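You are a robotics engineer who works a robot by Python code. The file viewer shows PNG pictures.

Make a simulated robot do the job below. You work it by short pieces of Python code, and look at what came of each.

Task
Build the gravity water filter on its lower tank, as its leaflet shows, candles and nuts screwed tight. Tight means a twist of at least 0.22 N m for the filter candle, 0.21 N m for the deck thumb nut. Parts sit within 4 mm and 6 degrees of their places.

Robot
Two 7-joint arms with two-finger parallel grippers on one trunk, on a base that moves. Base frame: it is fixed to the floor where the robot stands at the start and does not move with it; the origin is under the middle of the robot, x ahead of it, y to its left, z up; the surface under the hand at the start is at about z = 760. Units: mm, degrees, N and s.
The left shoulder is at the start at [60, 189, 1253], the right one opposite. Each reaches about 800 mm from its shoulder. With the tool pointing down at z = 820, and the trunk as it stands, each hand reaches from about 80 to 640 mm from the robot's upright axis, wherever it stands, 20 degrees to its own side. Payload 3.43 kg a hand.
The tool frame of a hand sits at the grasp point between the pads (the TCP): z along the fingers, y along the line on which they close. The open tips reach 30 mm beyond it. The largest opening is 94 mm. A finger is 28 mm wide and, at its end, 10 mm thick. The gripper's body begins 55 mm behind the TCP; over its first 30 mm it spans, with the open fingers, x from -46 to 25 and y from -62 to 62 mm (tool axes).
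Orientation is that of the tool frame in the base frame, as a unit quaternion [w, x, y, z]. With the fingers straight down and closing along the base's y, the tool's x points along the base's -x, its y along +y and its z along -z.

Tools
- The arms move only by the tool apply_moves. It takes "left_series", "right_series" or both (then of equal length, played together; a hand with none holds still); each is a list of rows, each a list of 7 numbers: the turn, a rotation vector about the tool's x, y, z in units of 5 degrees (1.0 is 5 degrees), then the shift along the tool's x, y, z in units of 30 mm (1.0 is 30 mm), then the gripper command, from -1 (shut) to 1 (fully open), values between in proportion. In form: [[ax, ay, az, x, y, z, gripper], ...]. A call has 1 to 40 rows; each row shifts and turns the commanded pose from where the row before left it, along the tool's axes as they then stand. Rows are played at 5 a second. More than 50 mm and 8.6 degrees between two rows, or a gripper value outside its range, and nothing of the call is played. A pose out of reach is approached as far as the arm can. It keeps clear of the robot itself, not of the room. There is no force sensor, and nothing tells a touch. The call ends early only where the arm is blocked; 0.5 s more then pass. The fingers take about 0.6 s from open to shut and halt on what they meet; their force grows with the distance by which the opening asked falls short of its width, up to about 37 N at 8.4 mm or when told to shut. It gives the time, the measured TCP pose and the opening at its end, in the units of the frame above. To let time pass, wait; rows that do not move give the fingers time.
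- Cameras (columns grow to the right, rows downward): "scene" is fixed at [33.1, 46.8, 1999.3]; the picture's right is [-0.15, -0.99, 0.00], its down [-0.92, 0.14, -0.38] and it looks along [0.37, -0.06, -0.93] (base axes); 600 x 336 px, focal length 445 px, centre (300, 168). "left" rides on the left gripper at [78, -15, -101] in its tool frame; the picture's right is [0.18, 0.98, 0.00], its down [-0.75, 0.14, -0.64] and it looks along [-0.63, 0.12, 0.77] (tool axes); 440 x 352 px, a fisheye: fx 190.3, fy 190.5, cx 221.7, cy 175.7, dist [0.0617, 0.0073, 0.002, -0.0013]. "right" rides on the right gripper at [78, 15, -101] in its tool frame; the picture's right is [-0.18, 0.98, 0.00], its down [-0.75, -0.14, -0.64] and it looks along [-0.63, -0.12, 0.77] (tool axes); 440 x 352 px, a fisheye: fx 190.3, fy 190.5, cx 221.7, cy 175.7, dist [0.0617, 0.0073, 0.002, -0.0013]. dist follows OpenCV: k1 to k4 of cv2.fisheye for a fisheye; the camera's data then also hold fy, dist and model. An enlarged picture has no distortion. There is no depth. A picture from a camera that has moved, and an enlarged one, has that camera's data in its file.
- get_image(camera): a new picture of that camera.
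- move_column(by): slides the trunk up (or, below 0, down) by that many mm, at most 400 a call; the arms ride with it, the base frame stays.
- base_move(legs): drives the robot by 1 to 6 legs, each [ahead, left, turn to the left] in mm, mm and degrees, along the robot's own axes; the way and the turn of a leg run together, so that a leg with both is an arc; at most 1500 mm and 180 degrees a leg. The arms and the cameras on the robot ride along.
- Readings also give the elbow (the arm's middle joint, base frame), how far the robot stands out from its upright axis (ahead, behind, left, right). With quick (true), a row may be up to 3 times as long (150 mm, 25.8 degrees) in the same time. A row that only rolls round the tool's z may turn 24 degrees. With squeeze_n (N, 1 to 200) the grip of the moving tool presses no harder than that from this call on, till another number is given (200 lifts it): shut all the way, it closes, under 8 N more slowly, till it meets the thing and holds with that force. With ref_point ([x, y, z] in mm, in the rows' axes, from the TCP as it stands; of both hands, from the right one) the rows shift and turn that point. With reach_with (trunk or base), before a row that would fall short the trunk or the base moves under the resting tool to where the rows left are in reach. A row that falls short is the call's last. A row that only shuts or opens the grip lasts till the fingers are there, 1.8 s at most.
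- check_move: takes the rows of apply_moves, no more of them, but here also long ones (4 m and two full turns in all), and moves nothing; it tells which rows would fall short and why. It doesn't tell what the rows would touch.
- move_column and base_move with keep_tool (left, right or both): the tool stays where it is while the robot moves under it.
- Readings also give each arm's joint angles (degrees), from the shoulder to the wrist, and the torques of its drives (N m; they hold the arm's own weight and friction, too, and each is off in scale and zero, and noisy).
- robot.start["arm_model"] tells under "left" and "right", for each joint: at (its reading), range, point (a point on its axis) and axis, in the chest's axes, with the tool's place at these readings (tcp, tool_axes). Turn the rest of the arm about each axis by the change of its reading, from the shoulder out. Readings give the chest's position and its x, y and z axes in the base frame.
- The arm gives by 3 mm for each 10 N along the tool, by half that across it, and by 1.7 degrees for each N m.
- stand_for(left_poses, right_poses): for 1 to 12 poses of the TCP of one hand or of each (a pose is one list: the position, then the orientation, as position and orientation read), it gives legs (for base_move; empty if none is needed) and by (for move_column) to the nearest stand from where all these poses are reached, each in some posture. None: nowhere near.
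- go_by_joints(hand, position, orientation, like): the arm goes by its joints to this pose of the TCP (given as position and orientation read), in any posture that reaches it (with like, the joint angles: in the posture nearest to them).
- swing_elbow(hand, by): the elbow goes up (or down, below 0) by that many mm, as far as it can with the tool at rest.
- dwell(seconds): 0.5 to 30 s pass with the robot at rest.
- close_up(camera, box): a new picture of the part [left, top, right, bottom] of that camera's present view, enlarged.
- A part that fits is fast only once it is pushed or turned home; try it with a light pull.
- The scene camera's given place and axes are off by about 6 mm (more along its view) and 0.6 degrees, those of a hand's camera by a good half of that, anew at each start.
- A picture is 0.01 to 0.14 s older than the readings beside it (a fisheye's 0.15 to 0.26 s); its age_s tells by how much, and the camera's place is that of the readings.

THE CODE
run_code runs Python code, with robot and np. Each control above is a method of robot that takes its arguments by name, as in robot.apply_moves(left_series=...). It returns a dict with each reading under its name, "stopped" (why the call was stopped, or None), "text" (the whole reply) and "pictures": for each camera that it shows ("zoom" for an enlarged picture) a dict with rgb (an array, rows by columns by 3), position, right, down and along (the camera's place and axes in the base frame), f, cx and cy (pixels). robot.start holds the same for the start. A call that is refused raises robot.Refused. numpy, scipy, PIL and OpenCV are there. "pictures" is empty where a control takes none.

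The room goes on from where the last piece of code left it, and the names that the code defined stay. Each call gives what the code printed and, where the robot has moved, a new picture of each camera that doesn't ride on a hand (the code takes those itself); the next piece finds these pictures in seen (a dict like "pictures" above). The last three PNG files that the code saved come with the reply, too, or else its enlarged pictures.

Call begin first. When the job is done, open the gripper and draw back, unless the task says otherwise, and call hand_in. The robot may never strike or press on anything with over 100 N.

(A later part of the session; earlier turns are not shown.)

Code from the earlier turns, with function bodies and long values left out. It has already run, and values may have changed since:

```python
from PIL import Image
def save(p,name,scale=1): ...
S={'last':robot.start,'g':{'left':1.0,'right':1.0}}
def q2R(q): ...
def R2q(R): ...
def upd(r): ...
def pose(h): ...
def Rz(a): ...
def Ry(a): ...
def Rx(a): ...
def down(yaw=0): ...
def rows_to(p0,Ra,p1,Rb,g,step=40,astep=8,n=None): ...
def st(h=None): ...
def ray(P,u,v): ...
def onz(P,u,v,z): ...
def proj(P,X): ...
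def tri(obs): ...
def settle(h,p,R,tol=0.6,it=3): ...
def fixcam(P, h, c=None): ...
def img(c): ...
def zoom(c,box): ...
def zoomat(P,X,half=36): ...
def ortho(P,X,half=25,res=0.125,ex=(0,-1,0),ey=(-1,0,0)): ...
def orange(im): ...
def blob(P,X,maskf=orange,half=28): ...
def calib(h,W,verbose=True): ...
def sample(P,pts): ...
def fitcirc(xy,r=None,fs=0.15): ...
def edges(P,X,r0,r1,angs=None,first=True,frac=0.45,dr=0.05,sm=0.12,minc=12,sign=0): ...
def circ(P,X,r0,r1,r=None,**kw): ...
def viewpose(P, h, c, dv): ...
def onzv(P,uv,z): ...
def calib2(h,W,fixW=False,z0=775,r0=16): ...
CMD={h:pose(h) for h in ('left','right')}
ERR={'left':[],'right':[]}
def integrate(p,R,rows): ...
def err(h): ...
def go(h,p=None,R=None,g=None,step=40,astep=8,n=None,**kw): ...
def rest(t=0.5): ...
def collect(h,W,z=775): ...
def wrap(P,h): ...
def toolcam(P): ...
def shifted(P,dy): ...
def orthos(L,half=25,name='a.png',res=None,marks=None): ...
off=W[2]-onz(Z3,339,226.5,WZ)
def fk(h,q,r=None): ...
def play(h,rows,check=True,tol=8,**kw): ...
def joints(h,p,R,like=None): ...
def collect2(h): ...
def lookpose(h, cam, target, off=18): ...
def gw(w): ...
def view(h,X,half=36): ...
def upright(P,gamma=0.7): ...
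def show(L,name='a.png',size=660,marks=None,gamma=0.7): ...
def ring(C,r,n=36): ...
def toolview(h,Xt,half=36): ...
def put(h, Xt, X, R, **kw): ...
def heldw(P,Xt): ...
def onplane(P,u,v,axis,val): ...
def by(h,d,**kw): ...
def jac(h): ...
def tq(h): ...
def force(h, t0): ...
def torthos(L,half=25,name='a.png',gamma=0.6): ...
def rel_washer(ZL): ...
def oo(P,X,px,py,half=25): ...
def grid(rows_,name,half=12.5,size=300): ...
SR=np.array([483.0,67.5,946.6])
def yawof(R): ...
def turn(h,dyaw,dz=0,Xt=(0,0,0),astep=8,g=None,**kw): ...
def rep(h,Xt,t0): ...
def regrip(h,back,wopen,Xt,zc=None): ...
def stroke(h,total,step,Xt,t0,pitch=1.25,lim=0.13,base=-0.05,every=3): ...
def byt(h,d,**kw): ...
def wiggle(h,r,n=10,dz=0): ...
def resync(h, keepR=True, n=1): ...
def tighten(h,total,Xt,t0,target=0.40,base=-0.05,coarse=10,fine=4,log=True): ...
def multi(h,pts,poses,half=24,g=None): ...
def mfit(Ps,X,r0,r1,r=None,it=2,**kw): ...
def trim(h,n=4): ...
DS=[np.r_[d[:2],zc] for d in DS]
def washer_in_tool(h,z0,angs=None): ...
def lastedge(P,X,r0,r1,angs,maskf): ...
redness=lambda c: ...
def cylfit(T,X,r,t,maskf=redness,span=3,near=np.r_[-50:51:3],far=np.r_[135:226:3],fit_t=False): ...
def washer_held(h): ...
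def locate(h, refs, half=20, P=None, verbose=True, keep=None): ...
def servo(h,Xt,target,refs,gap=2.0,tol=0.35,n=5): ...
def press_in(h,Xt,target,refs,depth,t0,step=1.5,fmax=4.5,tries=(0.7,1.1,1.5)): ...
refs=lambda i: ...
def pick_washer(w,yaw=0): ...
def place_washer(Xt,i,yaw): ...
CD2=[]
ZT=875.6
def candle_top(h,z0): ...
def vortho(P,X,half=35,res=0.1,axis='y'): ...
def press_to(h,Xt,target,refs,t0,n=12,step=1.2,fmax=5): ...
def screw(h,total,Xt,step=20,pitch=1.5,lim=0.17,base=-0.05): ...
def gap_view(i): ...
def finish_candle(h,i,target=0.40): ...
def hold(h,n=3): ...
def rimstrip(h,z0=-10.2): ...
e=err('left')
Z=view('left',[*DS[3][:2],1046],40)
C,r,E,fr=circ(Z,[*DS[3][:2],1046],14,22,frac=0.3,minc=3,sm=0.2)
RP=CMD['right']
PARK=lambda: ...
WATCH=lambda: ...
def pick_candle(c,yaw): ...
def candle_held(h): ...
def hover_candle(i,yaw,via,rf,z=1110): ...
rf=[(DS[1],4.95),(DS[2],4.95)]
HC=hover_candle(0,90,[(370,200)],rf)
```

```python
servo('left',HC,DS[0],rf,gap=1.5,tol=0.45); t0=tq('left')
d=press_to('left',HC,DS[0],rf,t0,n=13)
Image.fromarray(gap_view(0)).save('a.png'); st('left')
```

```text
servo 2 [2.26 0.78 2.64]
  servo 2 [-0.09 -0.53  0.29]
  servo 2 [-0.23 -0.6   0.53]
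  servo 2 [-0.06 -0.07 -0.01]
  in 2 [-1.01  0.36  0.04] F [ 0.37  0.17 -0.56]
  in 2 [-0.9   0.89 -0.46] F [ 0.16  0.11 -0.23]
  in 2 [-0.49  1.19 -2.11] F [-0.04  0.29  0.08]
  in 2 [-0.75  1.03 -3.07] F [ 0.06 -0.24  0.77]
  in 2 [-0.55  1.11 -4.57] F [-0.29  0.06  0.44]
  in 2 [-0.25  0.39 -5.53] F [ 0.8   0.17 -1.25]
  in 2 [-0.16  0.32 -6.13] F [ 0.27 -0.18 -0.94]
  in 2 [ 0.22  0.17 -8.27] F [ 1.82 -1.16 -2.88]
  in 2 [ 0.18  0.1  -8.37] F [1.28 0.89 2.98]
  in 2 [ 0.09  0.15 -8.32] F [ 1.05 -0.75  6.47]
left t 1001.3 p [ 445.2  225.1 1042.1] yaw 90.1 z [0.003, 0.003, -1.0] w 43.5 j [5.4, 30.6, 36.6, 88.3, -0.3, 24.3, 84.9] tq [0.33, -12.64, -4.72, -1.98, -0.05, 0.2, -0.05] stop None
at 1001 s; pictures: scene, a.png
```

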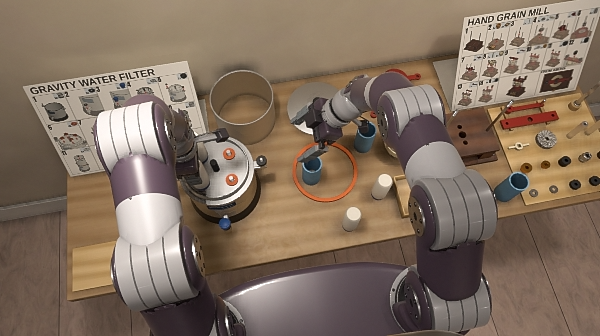

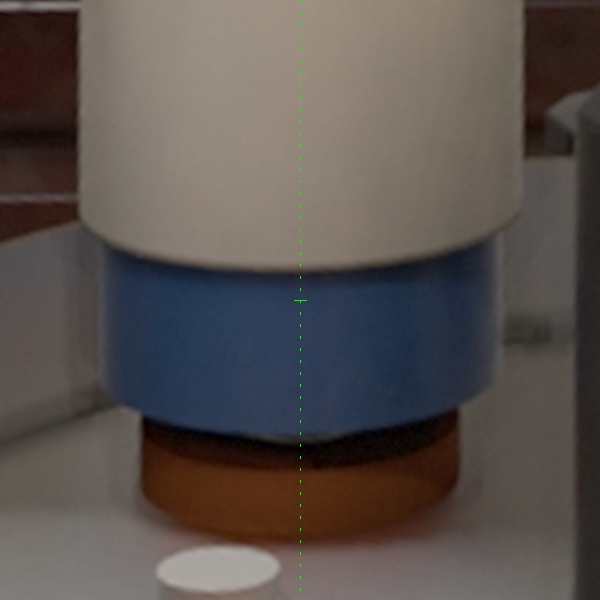

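```python
def screw_candle(h,i,fine_from=900,target=0.43):
    tot=0; hist=[]; j7=lambda:S['last'][h+'_joint angles'][6]
    by(h,[0,0,0.8]); zacc=0
    while tot<1300:
        room=j7()+163
        if room<4 or (tot>=fine_from-40 and tot<fine_from+5 and room<200 and not hist[-1:]==['rg']):
            regrip(h,160-j7(),55,(0,0,0)); hist.append('rg'); print('  regrip at',round(tot),err(h)[:3]); continue
        s_=min(room,30 if tot<fine_from else 4)
        turn(h,-s_,0,(0,0,0),check=False); tot+=s_; zacc+=s_*1.75/360
        q=round(float(-(tq(h)[6]+0.05)),2); hist.append((round(tot),q,round(float(err(h)[5]),1)))
        if q>0.3: fine_from=min(fine_from,tot-50)
        prev=[x[1] for x in hist[-4:-1] if x!='rg']
        if (q>=target and prev and max(prev)>=target-0.08) or q>target+0.15: break
        if zacc>0.75 and tot<fine_from: by(h,[0,0,-zacc]); zacc=0
    print([x for x in hist if x=='rg' or x[0]<=fine_from][::2]); print(hist[-40:]); return tot
tot=screw_candle('left',0); Image.fromarray(gap_view(0)).save('a.png')
```

```text
regrip at 247 [ 0.46 -0.88 -1.08]
  regrip at 570 [-0.44 -1.18 -2.14]
  regrip at 870 [-0.14  0.62 -1.32]
[(30, 0.06, -0.3), (90, 0.04, -0.3), (150, 0.04, -0.1), (210, 0.04, 0.0), (247, 0.05, -0.1), (277, 0.07, -0.1), (337, 0.08, 0.1), (397, 0.08, -0.2), (457, 0.04, -0.2), (517, 0.03, -0.2), (570, 0.05, -0.1), (600, -0.24, -0.2), (660, 0.1, 0.1), (720, -0.12, -0.2), (780, -0.08, -0.0), (840, 0.12, -0.2), 'rg']
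[(940, 0.07, 0.1), (944, -0.09, -0.2), (948, -0.15, 0.0), (952, 0.09, -0.2), (956, 0.12, -0.3), (960, -0.01, 0.1), (964, 0.09, -0.3), (968, 0.05, 0.0), (972, -0.22, 0.1), (976, 0.04, -0.1), (980, 0.05, 0.1), (984, 0.06, -0.3), (988, -0.1, 0.2), (992, 0.11, 0.2), (996, -0.16, 0.3), (1000, -0.14, 0.0), (1004, 0.04, 0.1), (1008, 0.1, 0.1), (1012, -0.13, -0.0), (1016, 0.01, 0.2), (1020, 0.08, 0.0), (1024, -0.11, -0.1), (1028, 0.1, -0.0), (1032, 0.04, 0.4), (1036, 0.13, 0.3), (1040, 0.13, 0.1), (1044, 0.09, 0.0), (1048, 0.12, -0.1), (1052, 0.16, 0.2), (1056, -0.04, 0.0), (1060, -0.04, 0.1), (1064, 0.05, 0.4), (1068, 0.31, 0.5), (1072, 0.37, 0.6), (1076, 0.16, 0.7), (1080, 0.11, 0.3), (1084, 0.15, 0.5), (1088, 0.54, 0.5), (1092, 0.23, 0.6), (1096, 0.64, 1.0)]
at 1084 s; pictures: scene, a.png
```

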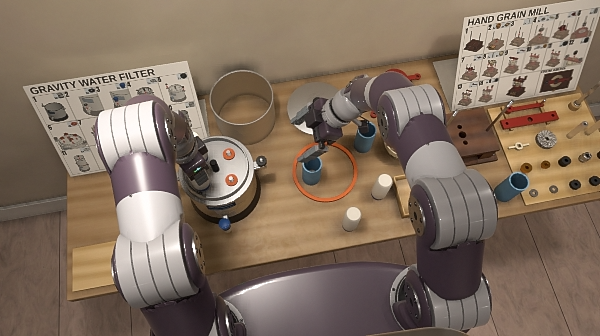

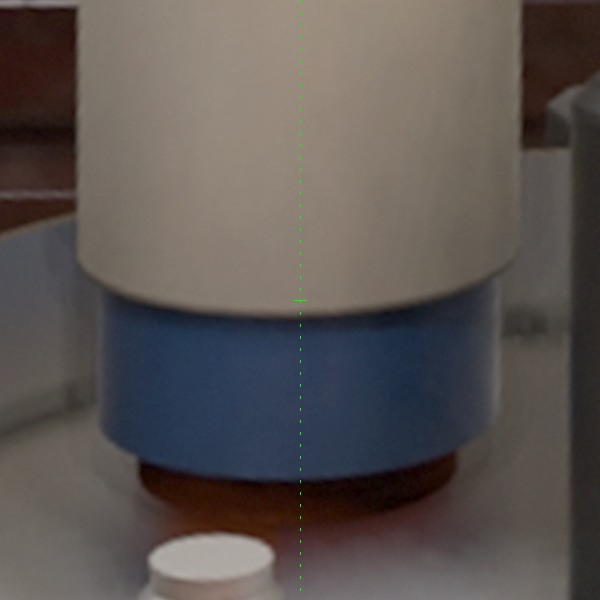

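```python
turn('left',-5,0,(0,0,0),check=False); print(round(-(tq('left')[6]+0.05),2),err('left')[5])
def leave_candle(h='left'):
    go(h,g=gw(56)); rest(); by(h,[0,0,60],step=20); rest(); e1=err(h)
    go(h,[*CMD[h][0][:2],1130],down(0)); rest(); e=(e1+err(h))/2; print('drift',e); CMD[h]=(CMD[h][0]+e[:3]*[0.5,0.5,1],CMD[h][1])
leave_candle(); PARK()
go('left',[380,100,1130])
HC=pick_candle(np.r_[CD2[2][:2],ZT],0)
```

```text
0.44 0.8762038040048562
drift [ 0.26  0.72 -1.91 -0.09  0.01 -0.24]
hover [ 1.16 -1.15 54.4 ] 17.61225274475551 0.9512195121951219
around [-0.75  0.58 -9.04] 17.659993270010023 1.0
held top [ 0.09  0.14 -9.87] 0.975609756097561 bottom [ 0.71 -0.41] 106.4263279014596 1.0 w 42.8
at 1106 s; pictures: scene, 2736_zoom.png, 2746_zoom.png, 2748_zoom.png
```

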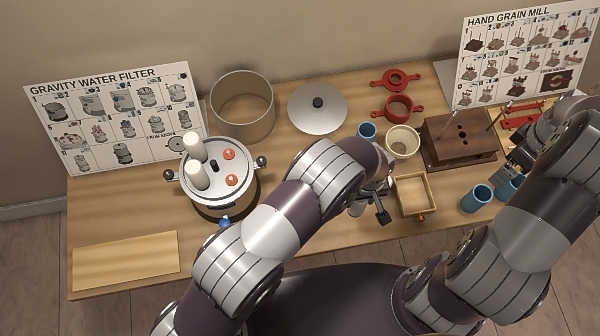

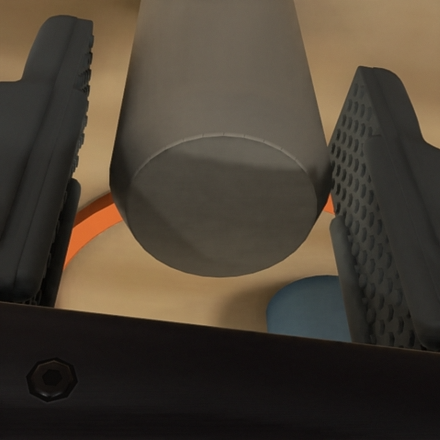

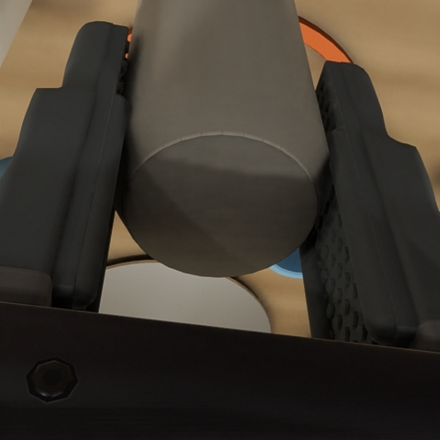

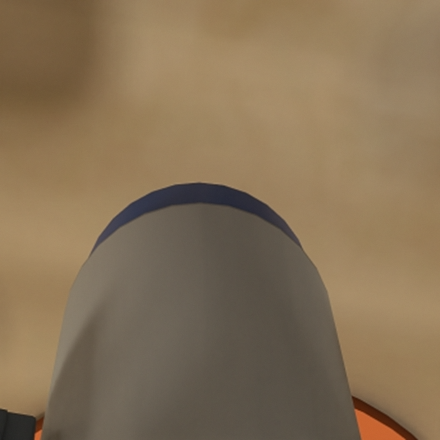

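```python
rf=[(DS[1],4.95)]
HC=hover_candle(2,0,[(480,60)],rf)
Q=locate('left',rf); Z=zoomat(Q,SR,16); Z['position']=Z['position']+Q['dl']; print(circ(Z,SR,1.5,4.5,frac=0.35,minc=6)[:2])
```

```text
held top [ 0.03  0.11 -9.86] 0.9512195121951219 bottom [ 0.87 -0.44] 106.44002369748712 1.0 w 42.8
   ref [446. 150.] [0.04 0.96] 5.33 72 False
0 [0.77 0.64 6.82]
   ref [446. 150.] [0.02 1.01] 5.31 73 False
(array([482.8 ,  68.68, 946.6 ]), np.float64(2.9781902303566725))
at 1118 s; pictures: scene, a.png, b.png
```

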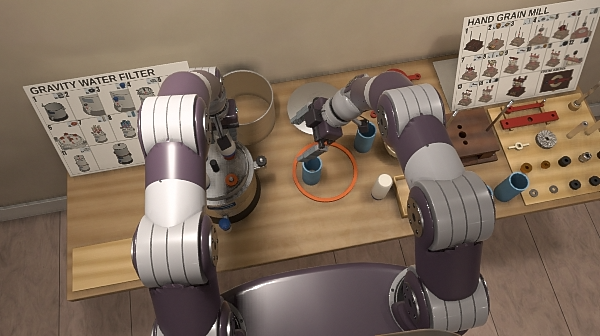

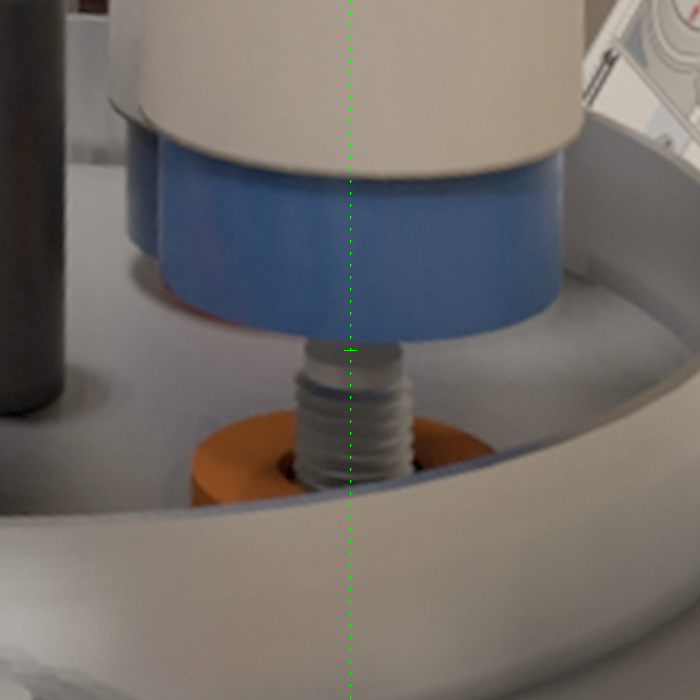

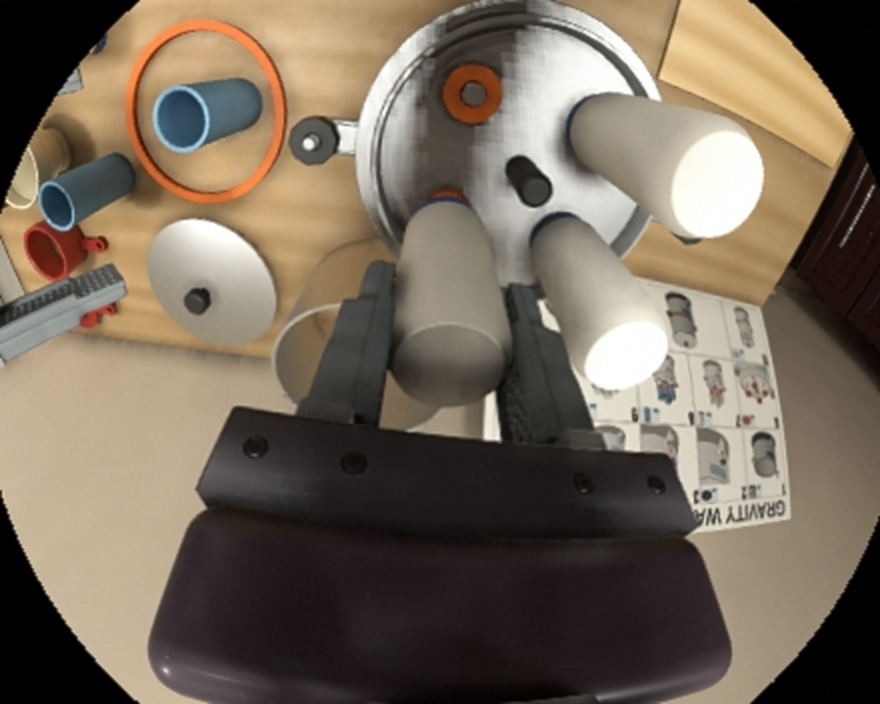

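```python
SR=np.array([482.8,67.7,946.6]); rf=[(DS[1],5.15),(SR,2.98)]
locate('left',rf)
servo('left',HC,DS[2],rf,gap=1.5,tol=0.45); t0=tq('left')
d=press_to('left',HC,DS[2],rf,t0,n=13)
Image.fromarray(gap_view(2)).save('a.png'); st('left')
```

```text
ref [446. 150.] [0.03 0.99] 5.34 72 True
   ref [483.  68.] [0.02 1.  ] 2.99 90 True
  servo 2 [ 0.72 -0.33  5.39]
  servo 1 [ 0.39 -0.93  0.52]
  servo 2 [-0.35 -0.69 -0.54]
  servo 1 [-0.13  1.29  1.13]
  servo 1 [-0.81 -0.52  0.24]
  in 2 [ 0.77  0.62 -0.01] F [-0.01  0.15 -0.21]
  in 1 [ 0.83 -0.13 -0.46] F [-0.11  0.04  0.02]
  in 2 [ 0.43  0.25 -3.02] F [-0.06 -0.03 -0.04]
  in 1 [ 0.62  0.02 -4.19] F [-0.14  0.49 -0.93]
  in 2 [ 0.97  0.12 -6.13] F [ 0.28  0.26 -1.  ]
  in 2 [-0.06  0.42 -8.37] F [-0.68 -0.75 -2.56]
  in 2 [ 0.03  0.27 -8.3 ] F [-2.95 -0.42 -1.22]
  in 2 [-0.06  0.29 -8.3 ] F [-1.51 -0.37  3.87]
  in 2 [-0.07  0.29 -8.3 ] F [-2.27 -0.06  7.26]
left t 1132.5 p [ 519.8  150.7 1041.2] yaw 0.1 z [0.002, 0.002, -1.0] w 42.8 j [-4.8, 43.0, 27.4, 72.9, -0.2, 36.5, 5.0] tq [0.1, -15.63, -6.05, -3.66, 0.01, -0.34, -0.04] stop None
at 1133 s; pictures: scene, a.png
```

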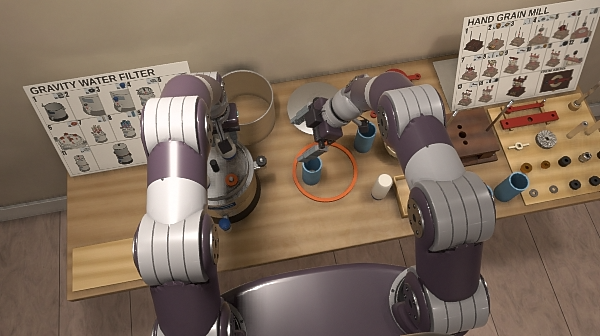

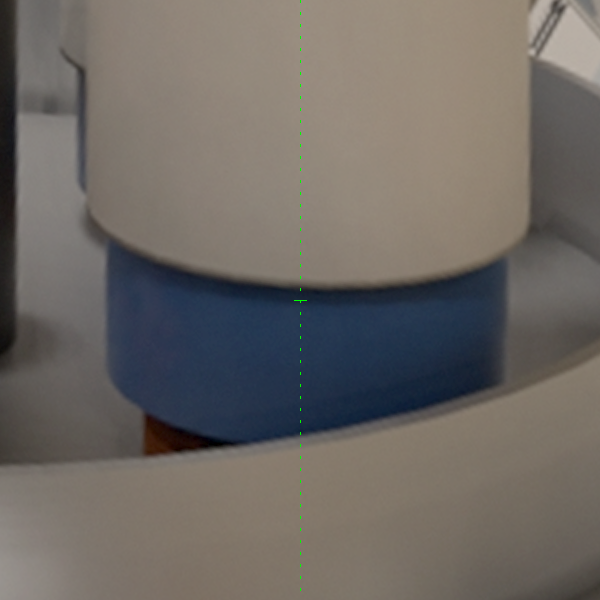

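```python
tot=screw_candle('left',2,fine_from=960); Image.fromarray(gap_view(2)).save('a.png')
```

```text
regrip at 168 [ 1.19 -0.83 -0.87]
  regrip at 491 [-0.61 -0.93  0.31]
  regrip at 814 [ 0.19 -1.43  0.13]
  regrip at 964 [-1.21 -0.43  0.27]
[(30, 0.07, 0.1), (90, 0.08, -0.2), (150, 0.04, -0.2), 'rg', (228, 0.06, 0.1), (288, 0.05, -0.3), (348, 0.01, -0.3), (408, 0.04, -0.0), (468, 0.06, 0.1), 'rg', (551, 0.09, 0.1), (611, 0.02, -0.0), (671, 0.07, -0.0), (731, 0.11, 0.2), (791, -0.22, -0.2), 'rg', (874, 0.08, -0.1), (934, -0.21, -0.2)]
[(814, 0.09, -0.2), 'rg', (844, -0.15, 0.1), (874, 0.08, -0.1), (904, 0.02, -0.2), (934, -0.21, -0.2), (964, -0.14, 0.2), 'rg', (968, 0.08, 0.3), (972, -0.13, 0.3), (976, 0.08, 0.3), (980, -0.15, 0.2), (984, 0.1, 0.1), (988, -0.15, -0.0), (992, -0.18, 0.1), (996, -0.01, -0.2), (1000, -0.04, 0.4), (1004, -0.15, 0.2), (1008, -0.11, 0.2), (1012, -0.04, 0.1), (1016, -0.2, 0.3), (1020, 0.07, 0.2), (1024, 0.09, 0.0), (1028, 0.15, 0.0), (1032, -0.18, 0.1), (1036, 0.16, -0.3), (1040, 0.16, 0.3), (1044, -0.21, 0.4), (1048, 0.16, 0.2), (1052, -0.22, 0.3), (1056, -0.19, 0.2), (1060, 0.19, 0.2), (1064, 0.2, 0.3), (1068, 0.09, 0.5), (1072, 0.21, 0.5), (1076, 0.29, 0.6), (1080, 0.4, 0.4), (1084, 0.17, 0.5), (1088, 0.19, 0.7), (1092, 0.5, 0.7)]
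at 1213 s; pictures: scene, a.png
```

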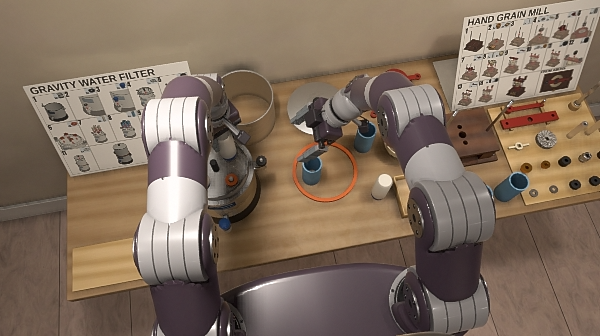

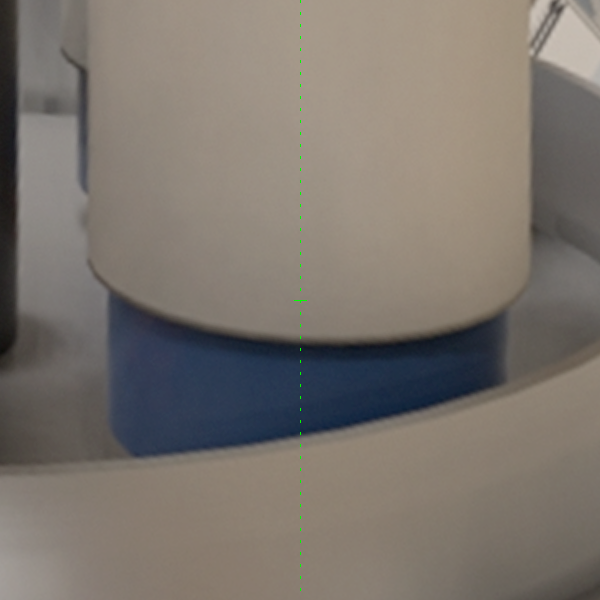

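```python
for j in range(2): turn('left',-5,0,(0,0,0),check=False); print(round(-(tq('left')[6]+0.05),2),err('left')[5])
leave_candle(); PARK(); go('right',[230,-540,1170],down(0))
go('left',[400,50,1130])
c=np.r_[CD2[3][:2],ZT]
print(robot.check_move(left_series=rows_to(*CMD['left'],np.array([*c[:2],1100]),down(0),0)+rows_to(np.array([*c[:2],1100]),down(0),np.array([*c[:2],863]),down(0),0))['text'])
HC=pick_candle(c,0)
```

```text
0.37 0.856963499515558
0.56 0.8452529481753527
drift [ 0.99  0.17 -0.02 -0.13 -0.   -0.1 ]
left hand would fall short: row 8, 14 (row 8: joint 6 at its end (1 is at the shoulder); short by 21.0 mm and 0.0 degrees; the last pose is in reach with the trunk moved by -100.0 mm; with reach_with the robot looks for a place from which the rows are in reach)
Traceback (most recent call last):
  File "code102", line 7, in <module>
    HC=pick_candle(c,0)
  File "code94", line 7, in pick_candle
    go(h,[*c[:2],1100],down(yaw),g=gw(58)); go(h,[*c[:2],930],step=30); rest()
    ~~^^^^^^^^^^^^^^^^^^^^^^^^^^^^^^^^^^^^
  File "code13", line 25, in go
    return play(h,rows_to(p0,Ra,p,R,g,step,astep,n),**kw)
  File "code20", line 17, in play
    if 'would fall short' in c['text']: raise RuntimeError('not played: '+c['text'])
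                                        ^^^^^^^^^^^^^^^^^^^^^^^^^^^^^^^^^^^^^^^^^^^^
RuntimeError: not played: left hand would fall short: row 8 (row 8: joint 6 at its end (1 is at the shoulder); short by 21.0 mm and 0.0 degrees; the last pose is in reach with the trunk moved by 50.0 mm; with reach_with the robot looks for a place from which the rows are in reach)
at 1225 s; pictures: scene
```

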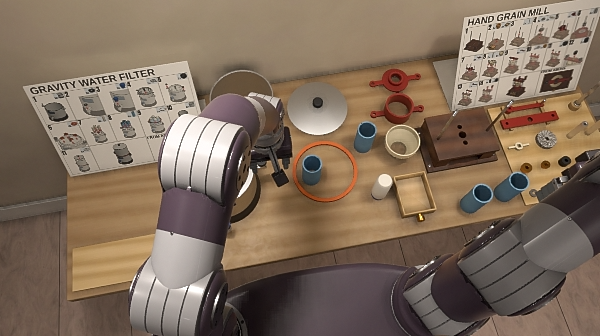

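```python
go('left',[380,250,1130])
h='right'; ERR[h].clear()
go(h,[*c[:2],1100],down(0),g=gw(58)); go(h,[*c[:2],930],step=30); rest(); print(err(h))
C,r,fr,T=candle_top(h,930-ZT); print('hover',C,r,fr); assert fr>0.5 and np.hypot(*C[:2])<5 and abs(r-18)<0.6
go(h,[*c[:2],865],step=15); rest(); C,r,fr,T=candle_top(h,-10.6); cam=T['position']; C=cam+(C-cam)*17.97/r; print('around',C,r,fr,err(h)); assert fr>0.6 and np.hypot(*C[:2])<4
byt(h,[C[0],C[1],C[2]+10.3]); zg=CMD[h][0][2]; go(h,g=-1,squeeze_n=200); rest(); by(h,[0,0,40],step=15); rest(); st(h)
go(h,[335,-110,zg+40],step=25); go(h,[335,-110,zg+3],step=12); rest(); t0=tq(h)
for i in range(5):
    by(h,[0,0,-1.2]); rest(); F=force(h,t0); print(F,err(h))
    if F[2]>3: break
go(h,g=gw(60)); rest(); by(h,[0,0,80],step=20); rest(); Z=view(h,[335,-110,ZT],40); C4,r,E,fr=circ(Z,[335,-110,ZT],14,22,frac=0.3,minc=3,sm=0.2); print(C4,r,fr); show([Z])
by(h,[0,0,120]); go(h,[300,-450,1170],down(30))
```

```text
[ 0.31  0.89 -0.3  -0.   -0.    0.46]
hover [-0.05 -1.38 54.4 ] 17.841307132308277 0.9390243902439024
around [-1.2  -2.6  -9.79] 17.806784612842733 0.8902439024390244 [ 0.01  1.79  0.6  -0.   -0.11  0.34]
right t 1237.3 p [ 403.1 -254.3  906.3] yaw 0.3 z [0.0, 0.0, -1.0] w 43.2 j [10.9, 46.1, 50.0, 74.6, 0.4, 9.3, -11.6] tq [0.04, -12.99, -7.54, -2.71, -0.05, 0.09, -0.1] stop None
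[-0.27  0.25  0.91] [-0.1   0.1  -1.19 -0.11 -0.    0.34]
[ 0.36 -0.7  -0.36] [ 0.1   0.1   0.31 -0.11 -0.    0.34]
[ 0.56 -0.52  0.46] [-0.    0.5   1.21 -0.11 -0.    0.34]
[-1.34 -0.93  6.98] [ 0.2   0.6   2.41 -0.11  0.11  0.34]
[ 334.66 -109.97  875.6 ] 17.967528820199828 0.3888888888888889
at 1252 s; pictures: scene, a.png
```

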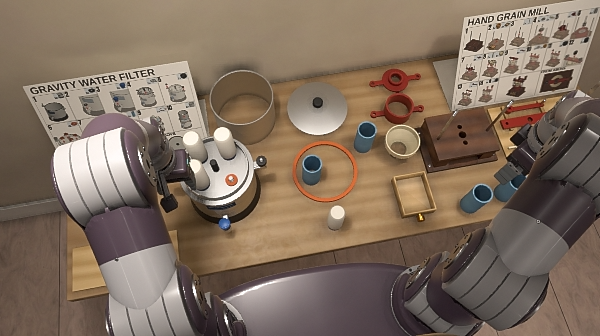

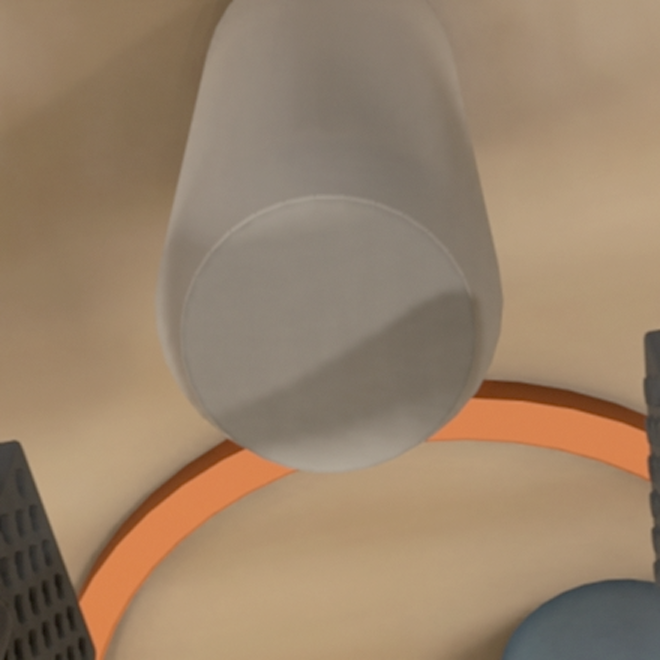

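```python
go('left',[380,100,1130])
HC=pick_candle(np.array([334.8,-110,ZT]),0)
rf=[(SR,2.98)]
HC=hover_candle(1,105,[(400,90)],rf)
```

```text
hover [ 2.15 -0.01 54.4 ] 17.679904756905312 0.8170731707317073
around [ 0.81  1.4  -8.71] 17.59612655275068 0.9878048780487805
held top [ -0.24   0.11 -10.05] 0.975609756097561 bottom [ 0.21 -0.22] 106.25216852096243 1.0 w 43.3
held top [ -0.28   0.14 -10.01] 0.9146341463414634 bottom [ 0.43 -0.24] 106.28992641609413 0.9666666666666667 w 43.3
   ref [483.  68.] [-0.96  0.02] 2.99 90 True
1 [ 0.67 -0.17  6.45]
at 1276 s; pictures: scene, a.png, b.png
```

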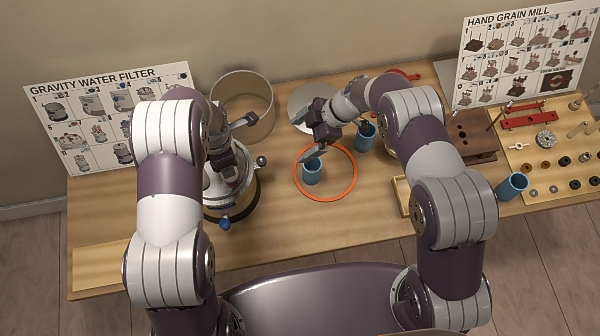

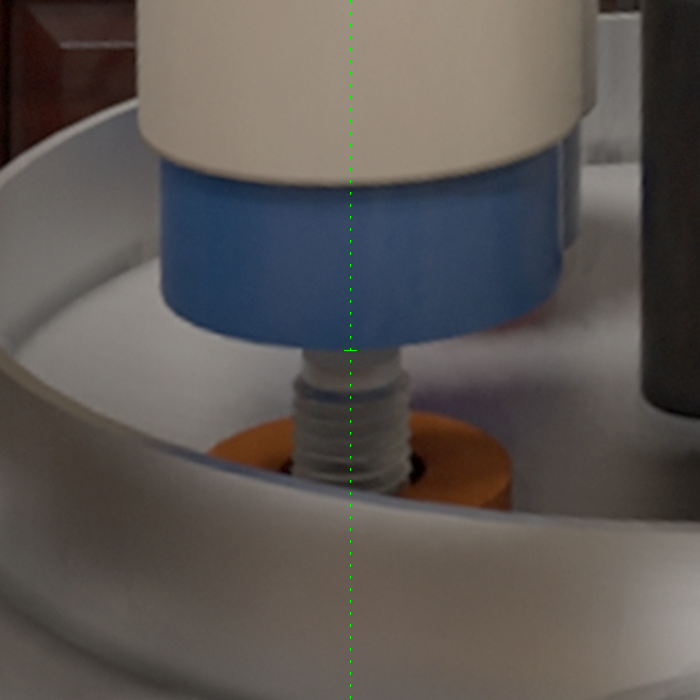

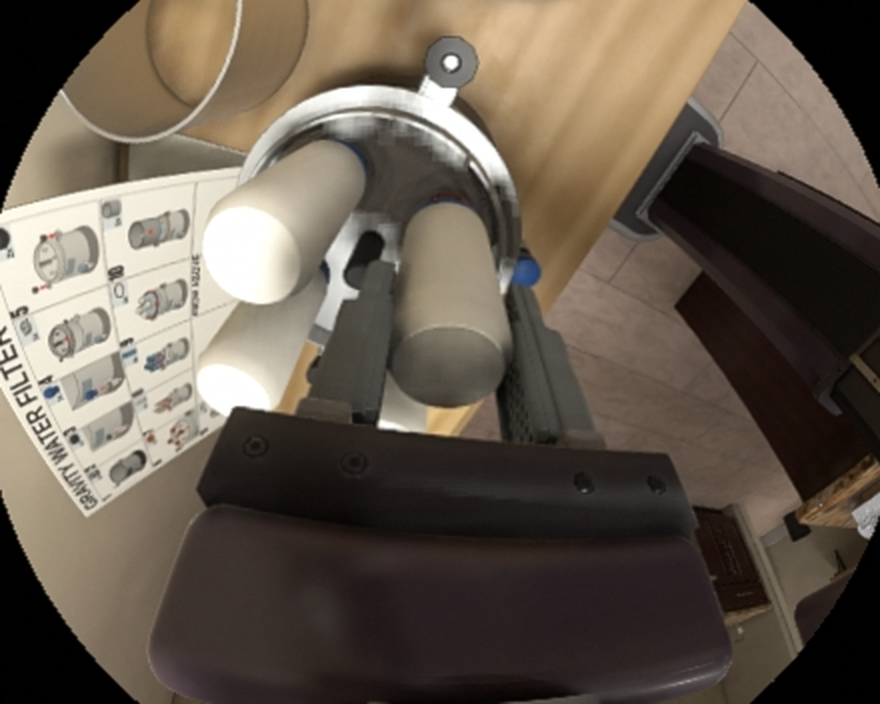

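```python
servo('left',HC,DS[1],rf,gap=1.5,tol=0.5); t0=tq('left')
d=press_to('left',HC,DS[1],rf,t0,n=13)
G=[gap_view(1)]
assert d[2]<-6.5
tot=screw_candle('left',1,fine_from=990); G.append(gap_view(1)); Image.fromarray(np.hstack(G)).save('a.png')
```

```text
servo 1 [ 0.67 -0.18  4.95]
  servo 1 [ 0.54  0.18 -0.2 ]
  servo 1 [-0.28  0.37  1.2 ]
  in 1 [0.52 0.17 0.77] F [-0.16 -0.18  0.41]
  in 1 [ 0.23 -0.35 -0.69] F [-0.02 -0.12  0.18]
  in 1 [-0.39 -0.02 -2.85] F [ 0.02 -0.18  0.16]
  in 1 [-0.42  0.37 -3.37] F [-0.15 -0.2   0.4 ]
  in 1 [-0.39  0.36 -3.37] F [ 0.21 -0.19 -0.03]
  in 1 [-0.46  0.69 -4.43] F [-0.13 -0.08  0.32]
  in 1 [-0.42  0.46 -5.96] F [ 0.29 -0.23 -0.42]
  in 1 [ 0.41  0.06 -8.  ] F [ 1.26 -1.78 -1.79]
  in 1 [ 0.42  0.05 -8.05] F [-0.01 -0.73  1.49]
  in 1 [ 0.42  0.04 -8.05] F [-0.81 -0.64  4.88]
  in 1 [ 0.42  0.02 -8.05] F [-1.25 -0.23  7.37]
  regrip at 270 [0.77 0.17 0.14]
  regrip at 593 [0.77 0.77 0.39]
  regrip at 915 [ 0.27 -0.23 -0.7 ]
[(30, 0.02, 0.1), (90, 0.09, 0.2), (150, 0.03, -0.3), (210, 0.05, -0.3), (270, 0.08, -0.1), (300, 0.08, 0.1), (360, 0.02, -0.3), (420, 0.06, 0.0), (480, 0.07, -0.2), (540, 0.07, -0.1), (593, -0.17, -0.0), (623, -0.27, 0.1), (683, -0.12, 0.0), (743, 0.03, 0.1), (803, 0.04, 0.1), (863, 0.1, -0.1), (915, -0.18, -0.1), (945, -0.02, -0.1)]
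[(570, -0.03, -0.3), (593, -0.17, -0.0), 'rg', (623, -0.27, 0.1), (653, 0.1, -0.3), (683, -0.12, 0.0), (713, -0.08, -0.2), (743, 0.03, 0.1), (773, 0.06, -0.2), (803, 0.04, 0.1), (833, 0.11, -0.3), (863, 0.1, -0.1), (893, 0.04, -0.3), (915, -0.18, -0.1), 'rg', (945, -0.02, -0.1), (975, 0.02, -0.0), (1005, -0.03, -0.4), (1009, 0.09, 0.1), (1013, -0.06, 0.2), (1017, 0.08, -0.1), (1021, 0.06, -0.1), (1025, -0.14, -0.1), (1029, -0.16, 0.1), (1033, 0.08, -0.3), (1037, -0.06, 0.1), (1041, -0.16, -0.2), (1045, 0.04, 0.2), (1049, -0.17, 0.1), (1053, 0.15, -0.2), (1057, 0.17, 0.2), (1061, 0.18, -0.0), (1065, 0.19, 0.2), (1069, 0.14, 0.3), (1073, -0.1, 0.1), (1077, -0.01, 0.5), (1081, 0.01, 0.3), (1085, 0.04, 0.3), (1089, 0.49, 0.7), (1093, 0.54, 0.6)]
at 1360 s; pictures: scene, a.png
```

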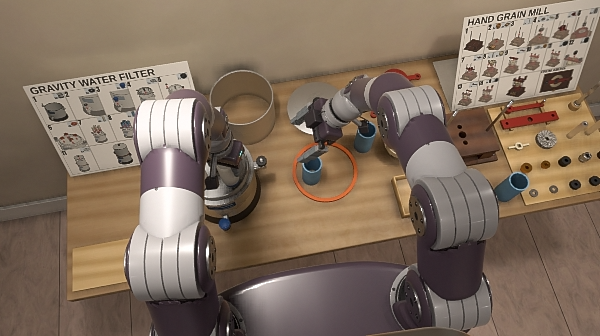

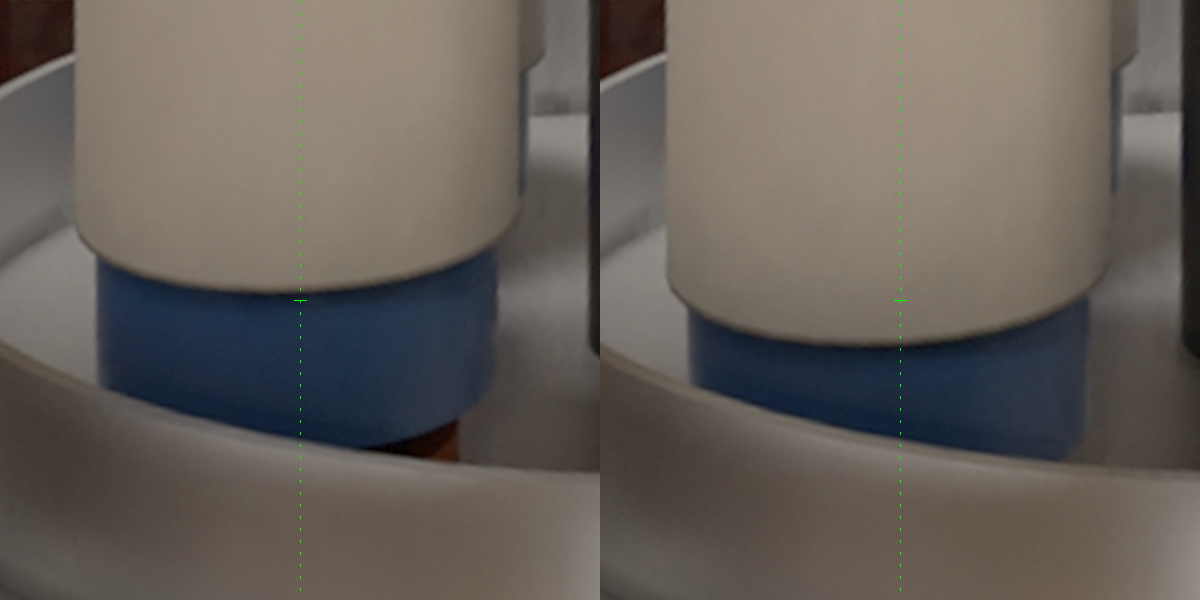

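```python
for j in range(2): turn('left',-5,0,(0,0,0),check=False); print(round(-(tq('left')[6]+0.05),2),err('left')[5])
leave_candle()
ZRc=view('right',[483,187,990],60); PARK()
CT=[np.r_[d[:2],1046] for d in DS]
M=multi('left',CT,[([500,187,1150],0),([490,187,1150],-90),([490,187,1150],90)],half=40,g=1)
for i in range(4): print(mfit([m[i] for m in M],CT[i],15,21,frac=0.3,minc=4,sm=0.2),DS[i])
grid([[(m[i],X) for i,X in enumerate(CT)] for m in M],'b.png',half=30,size=250); show([ZRc])
```

```text
0.64 0.7943507116661455
0.66 0.7075491991434117
drift [ 0.62  0.02  0.2  -0.1  -0.26 -0.12]
[-1.   -2.2  -0.6   0.   -0.23 -0.11]
[-0.5   0.3  -0.6   0.16  0.   -0.  ]
[-0.1  -0.6   0.4  -0.08  0.08 -0.08]
(array([ 445.57,  224.65, 1049.01]), [0.62, 0.45, 0.24], [17.97, 17.65, 17.58]) [446.31 224.21 943.19]
(array([ 444.85,  151.61, 1048.4 ]), [0.58, 0.44, 0.53], [17.92, 17.94, 17.66]) [445.64 150.39 943.19]
(array([ 518.33,  150.69, 1047.62]), [0.45, 0.33, 0.2], [18.0, 17.99, 18.06]) [519.4  149.74 943.19]
(array([ 518.61,  224.03, 1048.71]), [0.54, 0.39, 0.19], [17.99, 17.7, 17.65]) [520.09 223.49 943.19]
at 1381 s; pictures: scene, b.png, a.png
```

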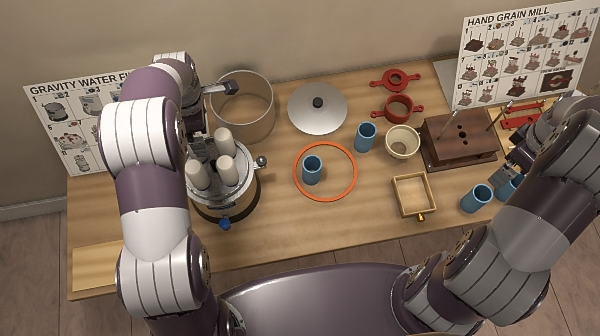

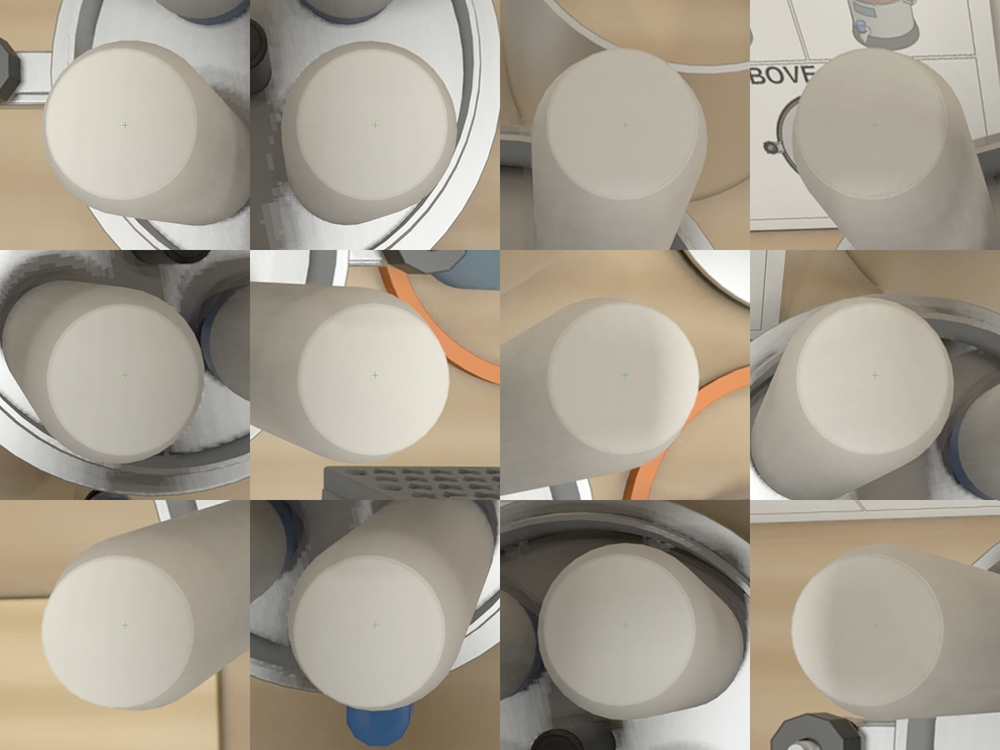

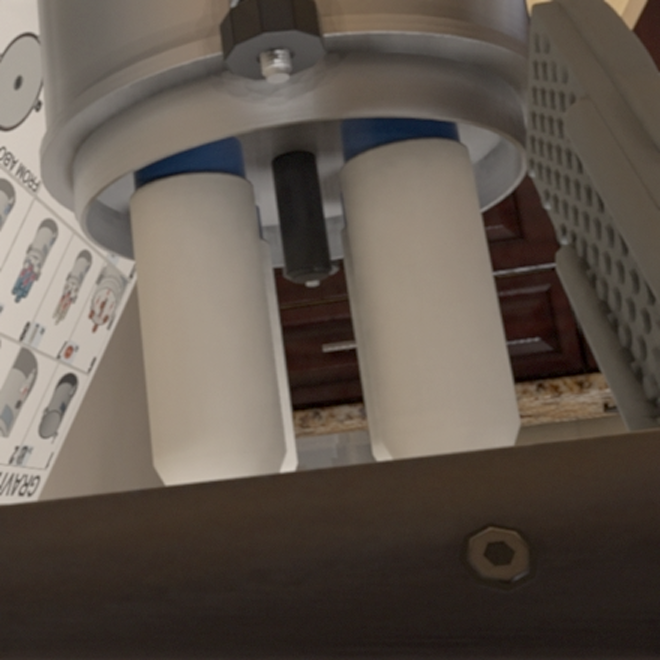

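```python
CT=[np.array([*p,1047.8]) for p in [(445.7,224.5),(445.1,151.1),(518.6,150.4),(519.1,223.9)]]
Zs=zoom('scene',[270,110,440,240])
SA=onz(Zs,378/2,277/2,865)+off; SB=onz(Zs,662/2,102/2,865)+off; print(SA,SB)
go('left',[440,60,1150],down(0)); go('left',[470,-40,1000],down(0))
Ms=[]
for p,yaw in [([490,-45,950],0),([480,-45,950],-80),([480,-45,950],80)]:
    go('left',p,down(yaw),g=1); rest(); Ms.append(view('left',SA,50))
orthos([(Z,SA) for Z in Ms],half=40,name='a.png')
```

```text
[486.13 -66.24 865.  ] [ 566.08 -237.75  865.  ]
at 1394 s; pictures: scene, a.png
```

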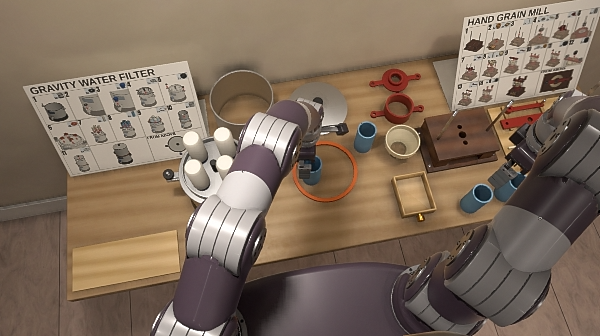

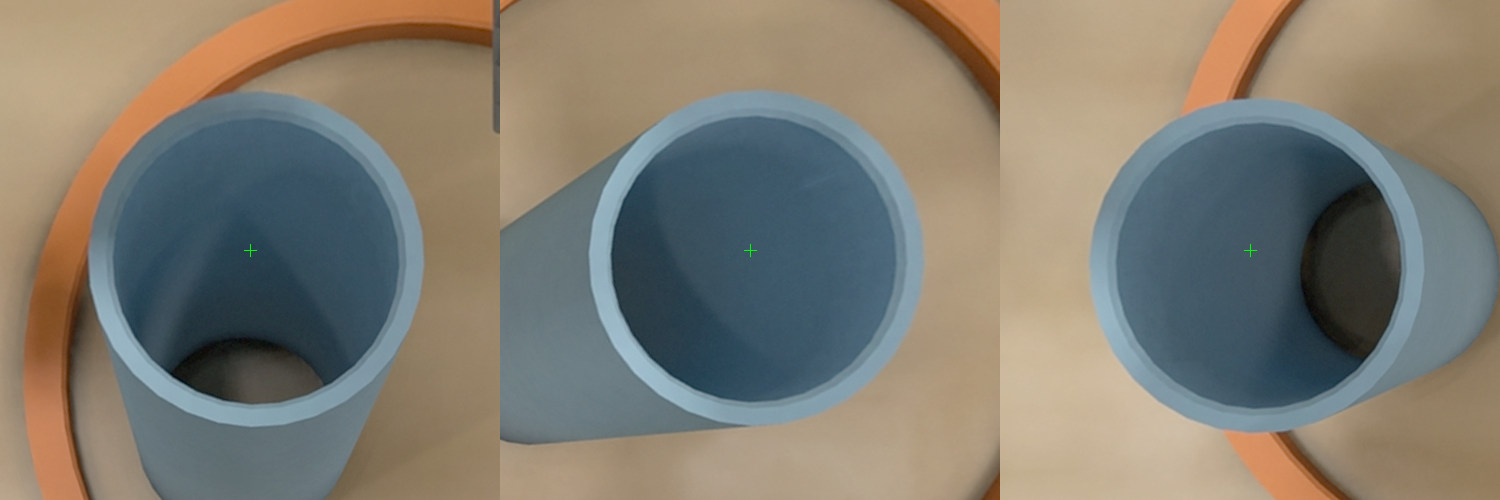

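```python
AN=np.r_[-60:61:3,120:241:3]
def sleeve_fit(P,X,angs=None):
    C,r,E,fr=circ(P,X,17,28,first=False,sign=1,sm=0.2,minc=5,angs=angs)
    C,r,E,fr=circ(P,C,25.2,28.6,first=False,sm=0.15,minc=3,angs=angs); C,r,E,fr=circ(P,C,r-0.9,r+0.9,first=False,sm=0.15,minc=3,angs=angs)
    return C,r,fr
for Z in Ms: print(sleeve_fit(Z,[484.3,-67.2,865]))
RS=26.65
def sleeve_top(h,z0):
    T=toolcam(toolview(h,[0,0,z0],64)); C,r,fr=sleeve_fit(T,[0,0,z0],AN); cam=T['position']; return cam+(C-cam)*RS/r,r,fr,T
blueness=lambda c:(c[...,2]-c[...,0])/(c.sum(-1)+30)
def sleeve_held(h):
    C,r,fr,T=sleeve_top(h,-2); zb=C[2]+105.7; B=toolcam(toolview(h,[20,0,100],34))
    sg=1 if h=='left' else -1
    cb=lastedge(B,[*C[:2],zb],23.5,30,sg*np.r_[-55:35:3],blueness); x,e=fitcirc(onzv(B,cb,zb)[:,:2],RS)
    print('held top',C,fr,'bottom',x[:2],zb,(np.abs(e)<0.3).mean(),'w',S['last'][h+'_gripper_width']); S['dbg']=(T,B)
    return np.r_[x[:2],zb]
def pick_sleeve(h,c,yaw,zap=1020,lift=130):
    go(h,[*c[:2],zap],down(yaw),g=gw(70)); go(h,[*c[:2],920],step=30); rest()
    C,r,fr,T=sleeve_top(h,55); print('hover',C,r,fr); S['dbg']=(T,); assert fr>0.5 and np.hypot(*C[:2])<7 and abs(r-RS)<0.8
    T0=T['position']; Cp=T0+(C-T0)*r/RS; byt(h,[Cp[0],Cp[1],0])
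    by(h,[0,0,863-920],step=15); rest(); C,r,fr,T=sleeve_top(h,-2); print('around',C,r,fr); S['dbg']=(T,); assert fr>0.6 and np.hypot(*C[:2])<4 and abs(C[2]+2)<4
    byt(h,[C[0],C[1],C[2]+2]); S['zg']=CMD[h][0][2]; go(h,g=-1,squeeze_n=20); rest(); by(h,[0,0,lift],step=20); rest()
    return sleeve_held(h)
HS=pick_sleeve('left',[484.3,-67.2],0,zap=950)
show(S['dbg'],marks=[ring(HS,RS),ring(HS-[0,0,105.7],RS)])
```

```text
(array([484.68, -67.24, 865.  ]), np.float64(26.784964196446374), np.float64(1.0))
(array([484.86, -67.33, 865.  ]), np.float64(26.78339226680955), np.float64(1.0))
(array([483.59, -67.34, 865.  ]), np.float64(26.74039020289216), np.float64(0.9888888888888889))
hover [ 0.85  0.14 53.89] 26.843304976381972 1.0
around [ 0.29 -1.27 -1.34] 26.470052441067708 0.9634146341463414
held top [ 0.32 -0.22 -2.62] 0.9878048780487805 bottom [0.08 0.04] 103.08363027452104 1.0 w 53.2
at 1405 s; pictures: scene, a.png
```

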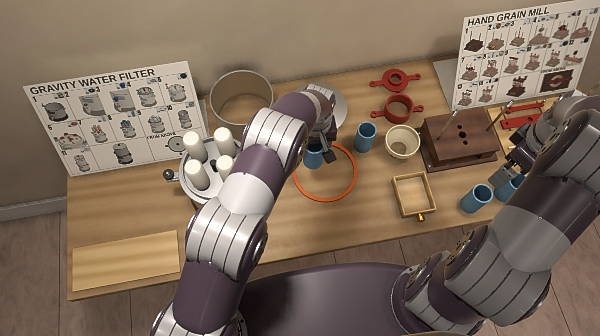

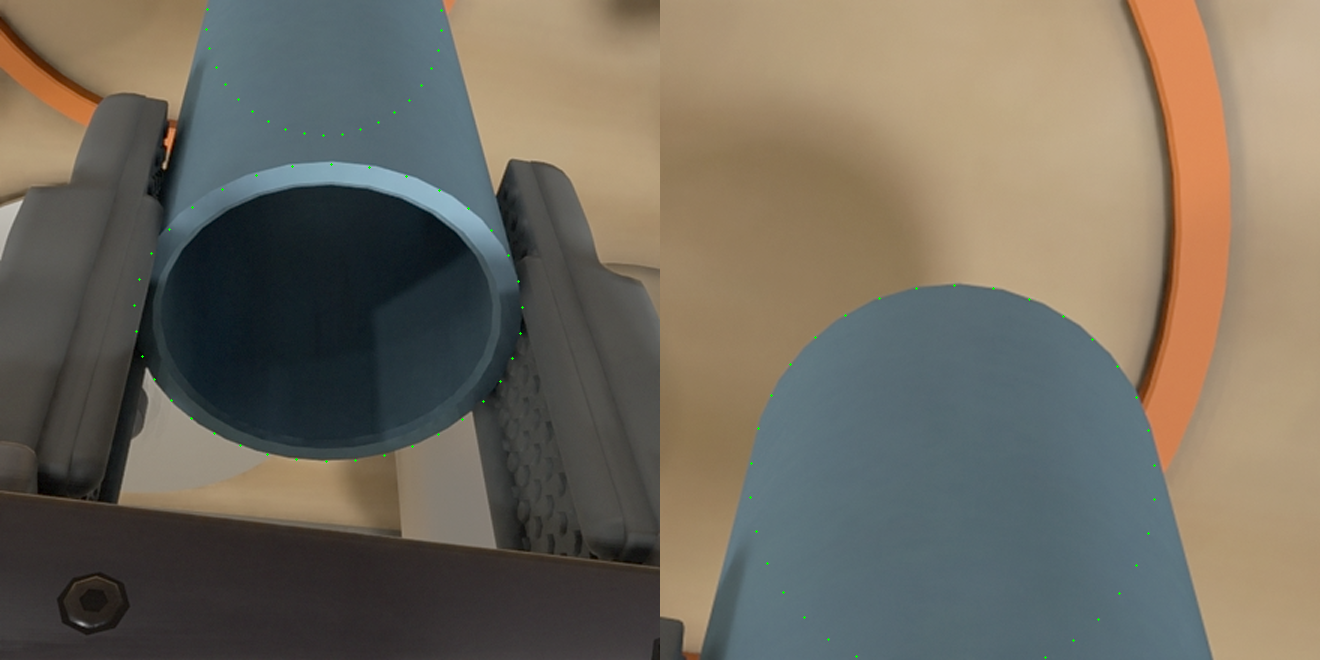

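```python
def crefs(i): return [(c,17.9) for j,c in enumerate(CT) if j!=i]
def locate2(h,refs):
    P=img(h); obs=[]
    for X,r in refs:
        u,v=proj(P,X)[0]
        if not(30<u<410 and 30<v<205): continue
        Z=zoomat(P,X,30)
        try: C,rr,E,fr=circ(Z,X,r-2.5,r+2.5,frac=0.3,minc=4,sm=0.2); C,rr,E,fr=circ(Z,C,r-0.9,r+0.9,frac=0.4,minc=4,sm=0.2)
        except Exception as e: continue
        if len(E)>40 and abs(rr-r)<0.45: obs.append((X,ray(Z,*proj(Z,C)[0])))
    A=np.eye(3)/0.8**2; b=np.zeros(3)
    for X,(o,d) in obs:
        Mx=(np.eye(3)-np.outer(d,d))/0.3**2; A+=Mx; b+=Mx@(X-o)
    dl=np.linalg.solve(A,b); Q=dict(P); Q['position']=P['position']+dl; Q['tcp']=P['tcp']+dl; Q['n']=len(obs); Q['dl']=dl
    return Q
def place_sleeve(Xt,i,yaw,via=(410,20)):
    h='left'
    go(h,[*via,1168],down(0),step=25); go(h,[*CT[i][:2],1168],down(yaw),step=25)
    Xt=sleeve_held(h); put(h,Xt,CT[i]+[0,0,4],down(yaw),step=10); rest()
    for k_ in range(3):
        Q=locate2(h,crefs(i)); d=heldw(Q,Xt)-CT[i]; print('  servo',Q['n'],d)
        if np.hypot(*d[:2])<0.8: break
        by(h,[-d[0]*0.8,-d[1]*0.8,0]); rest()
    t0=tq(h); log=[]
    while True:
        zb=CMD[h][0][2]-Xt[2]; s_=4 if zb>1030 else (10 if zb>940 else 2)
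        by(h,[0,0,-s_],step=6); rest(); F=force(h,t0); P=img(h); log.append((round(heldw(P,Xt)[2]),np.round(F,0).tolist()))
        if F[2]>6 or np.hypot(*F[:2])>9 or zb<918: break
    print(log); return heldw(P,Xt),Xt
b,HS=place_sleeve(HS,3,45); print(b)
show([view('left',[*CT[3][:2],1030],70)])
```

```text
held top [-6.62  0.88  3.49] 0.7560975609756098 bottom [-6.73 -2.66] 109.19091865756037 0.13333333333333333 w 53.2
  servo 2 [-0.87 -0.08  4.52]
  servo 2 [-0.93 -0.12  4.54]
  servo 2 [0.72 0.46 4.85]
[(1049, [-0.0, 0.0, 0.0]), (1044, [0.0, 0.0, -0.0]), (1041, [1.0, 0.0, 1.0]), (1038, [2.0, 2.0, 4.0]), (1032, [3.0, 1.0, 2.0]), (1027, [4.0, 1.0, 0.0]), (1018, [4.0, 1.0, -0.0]), (1008, [5.0, 1.0, -1.0]), (998, [7.0, 2.0, 0.0]), (990, [7.0, 3.0, -0.0]), (981, [6.0, 3.0, 2.0]), (970, [7.0, 4.0, 3.0]), (960, [8.0, 4.0, 3.0])]
[522.33 224.61 960.3 ]
at 1429 s; pictures: scene, a.png
```

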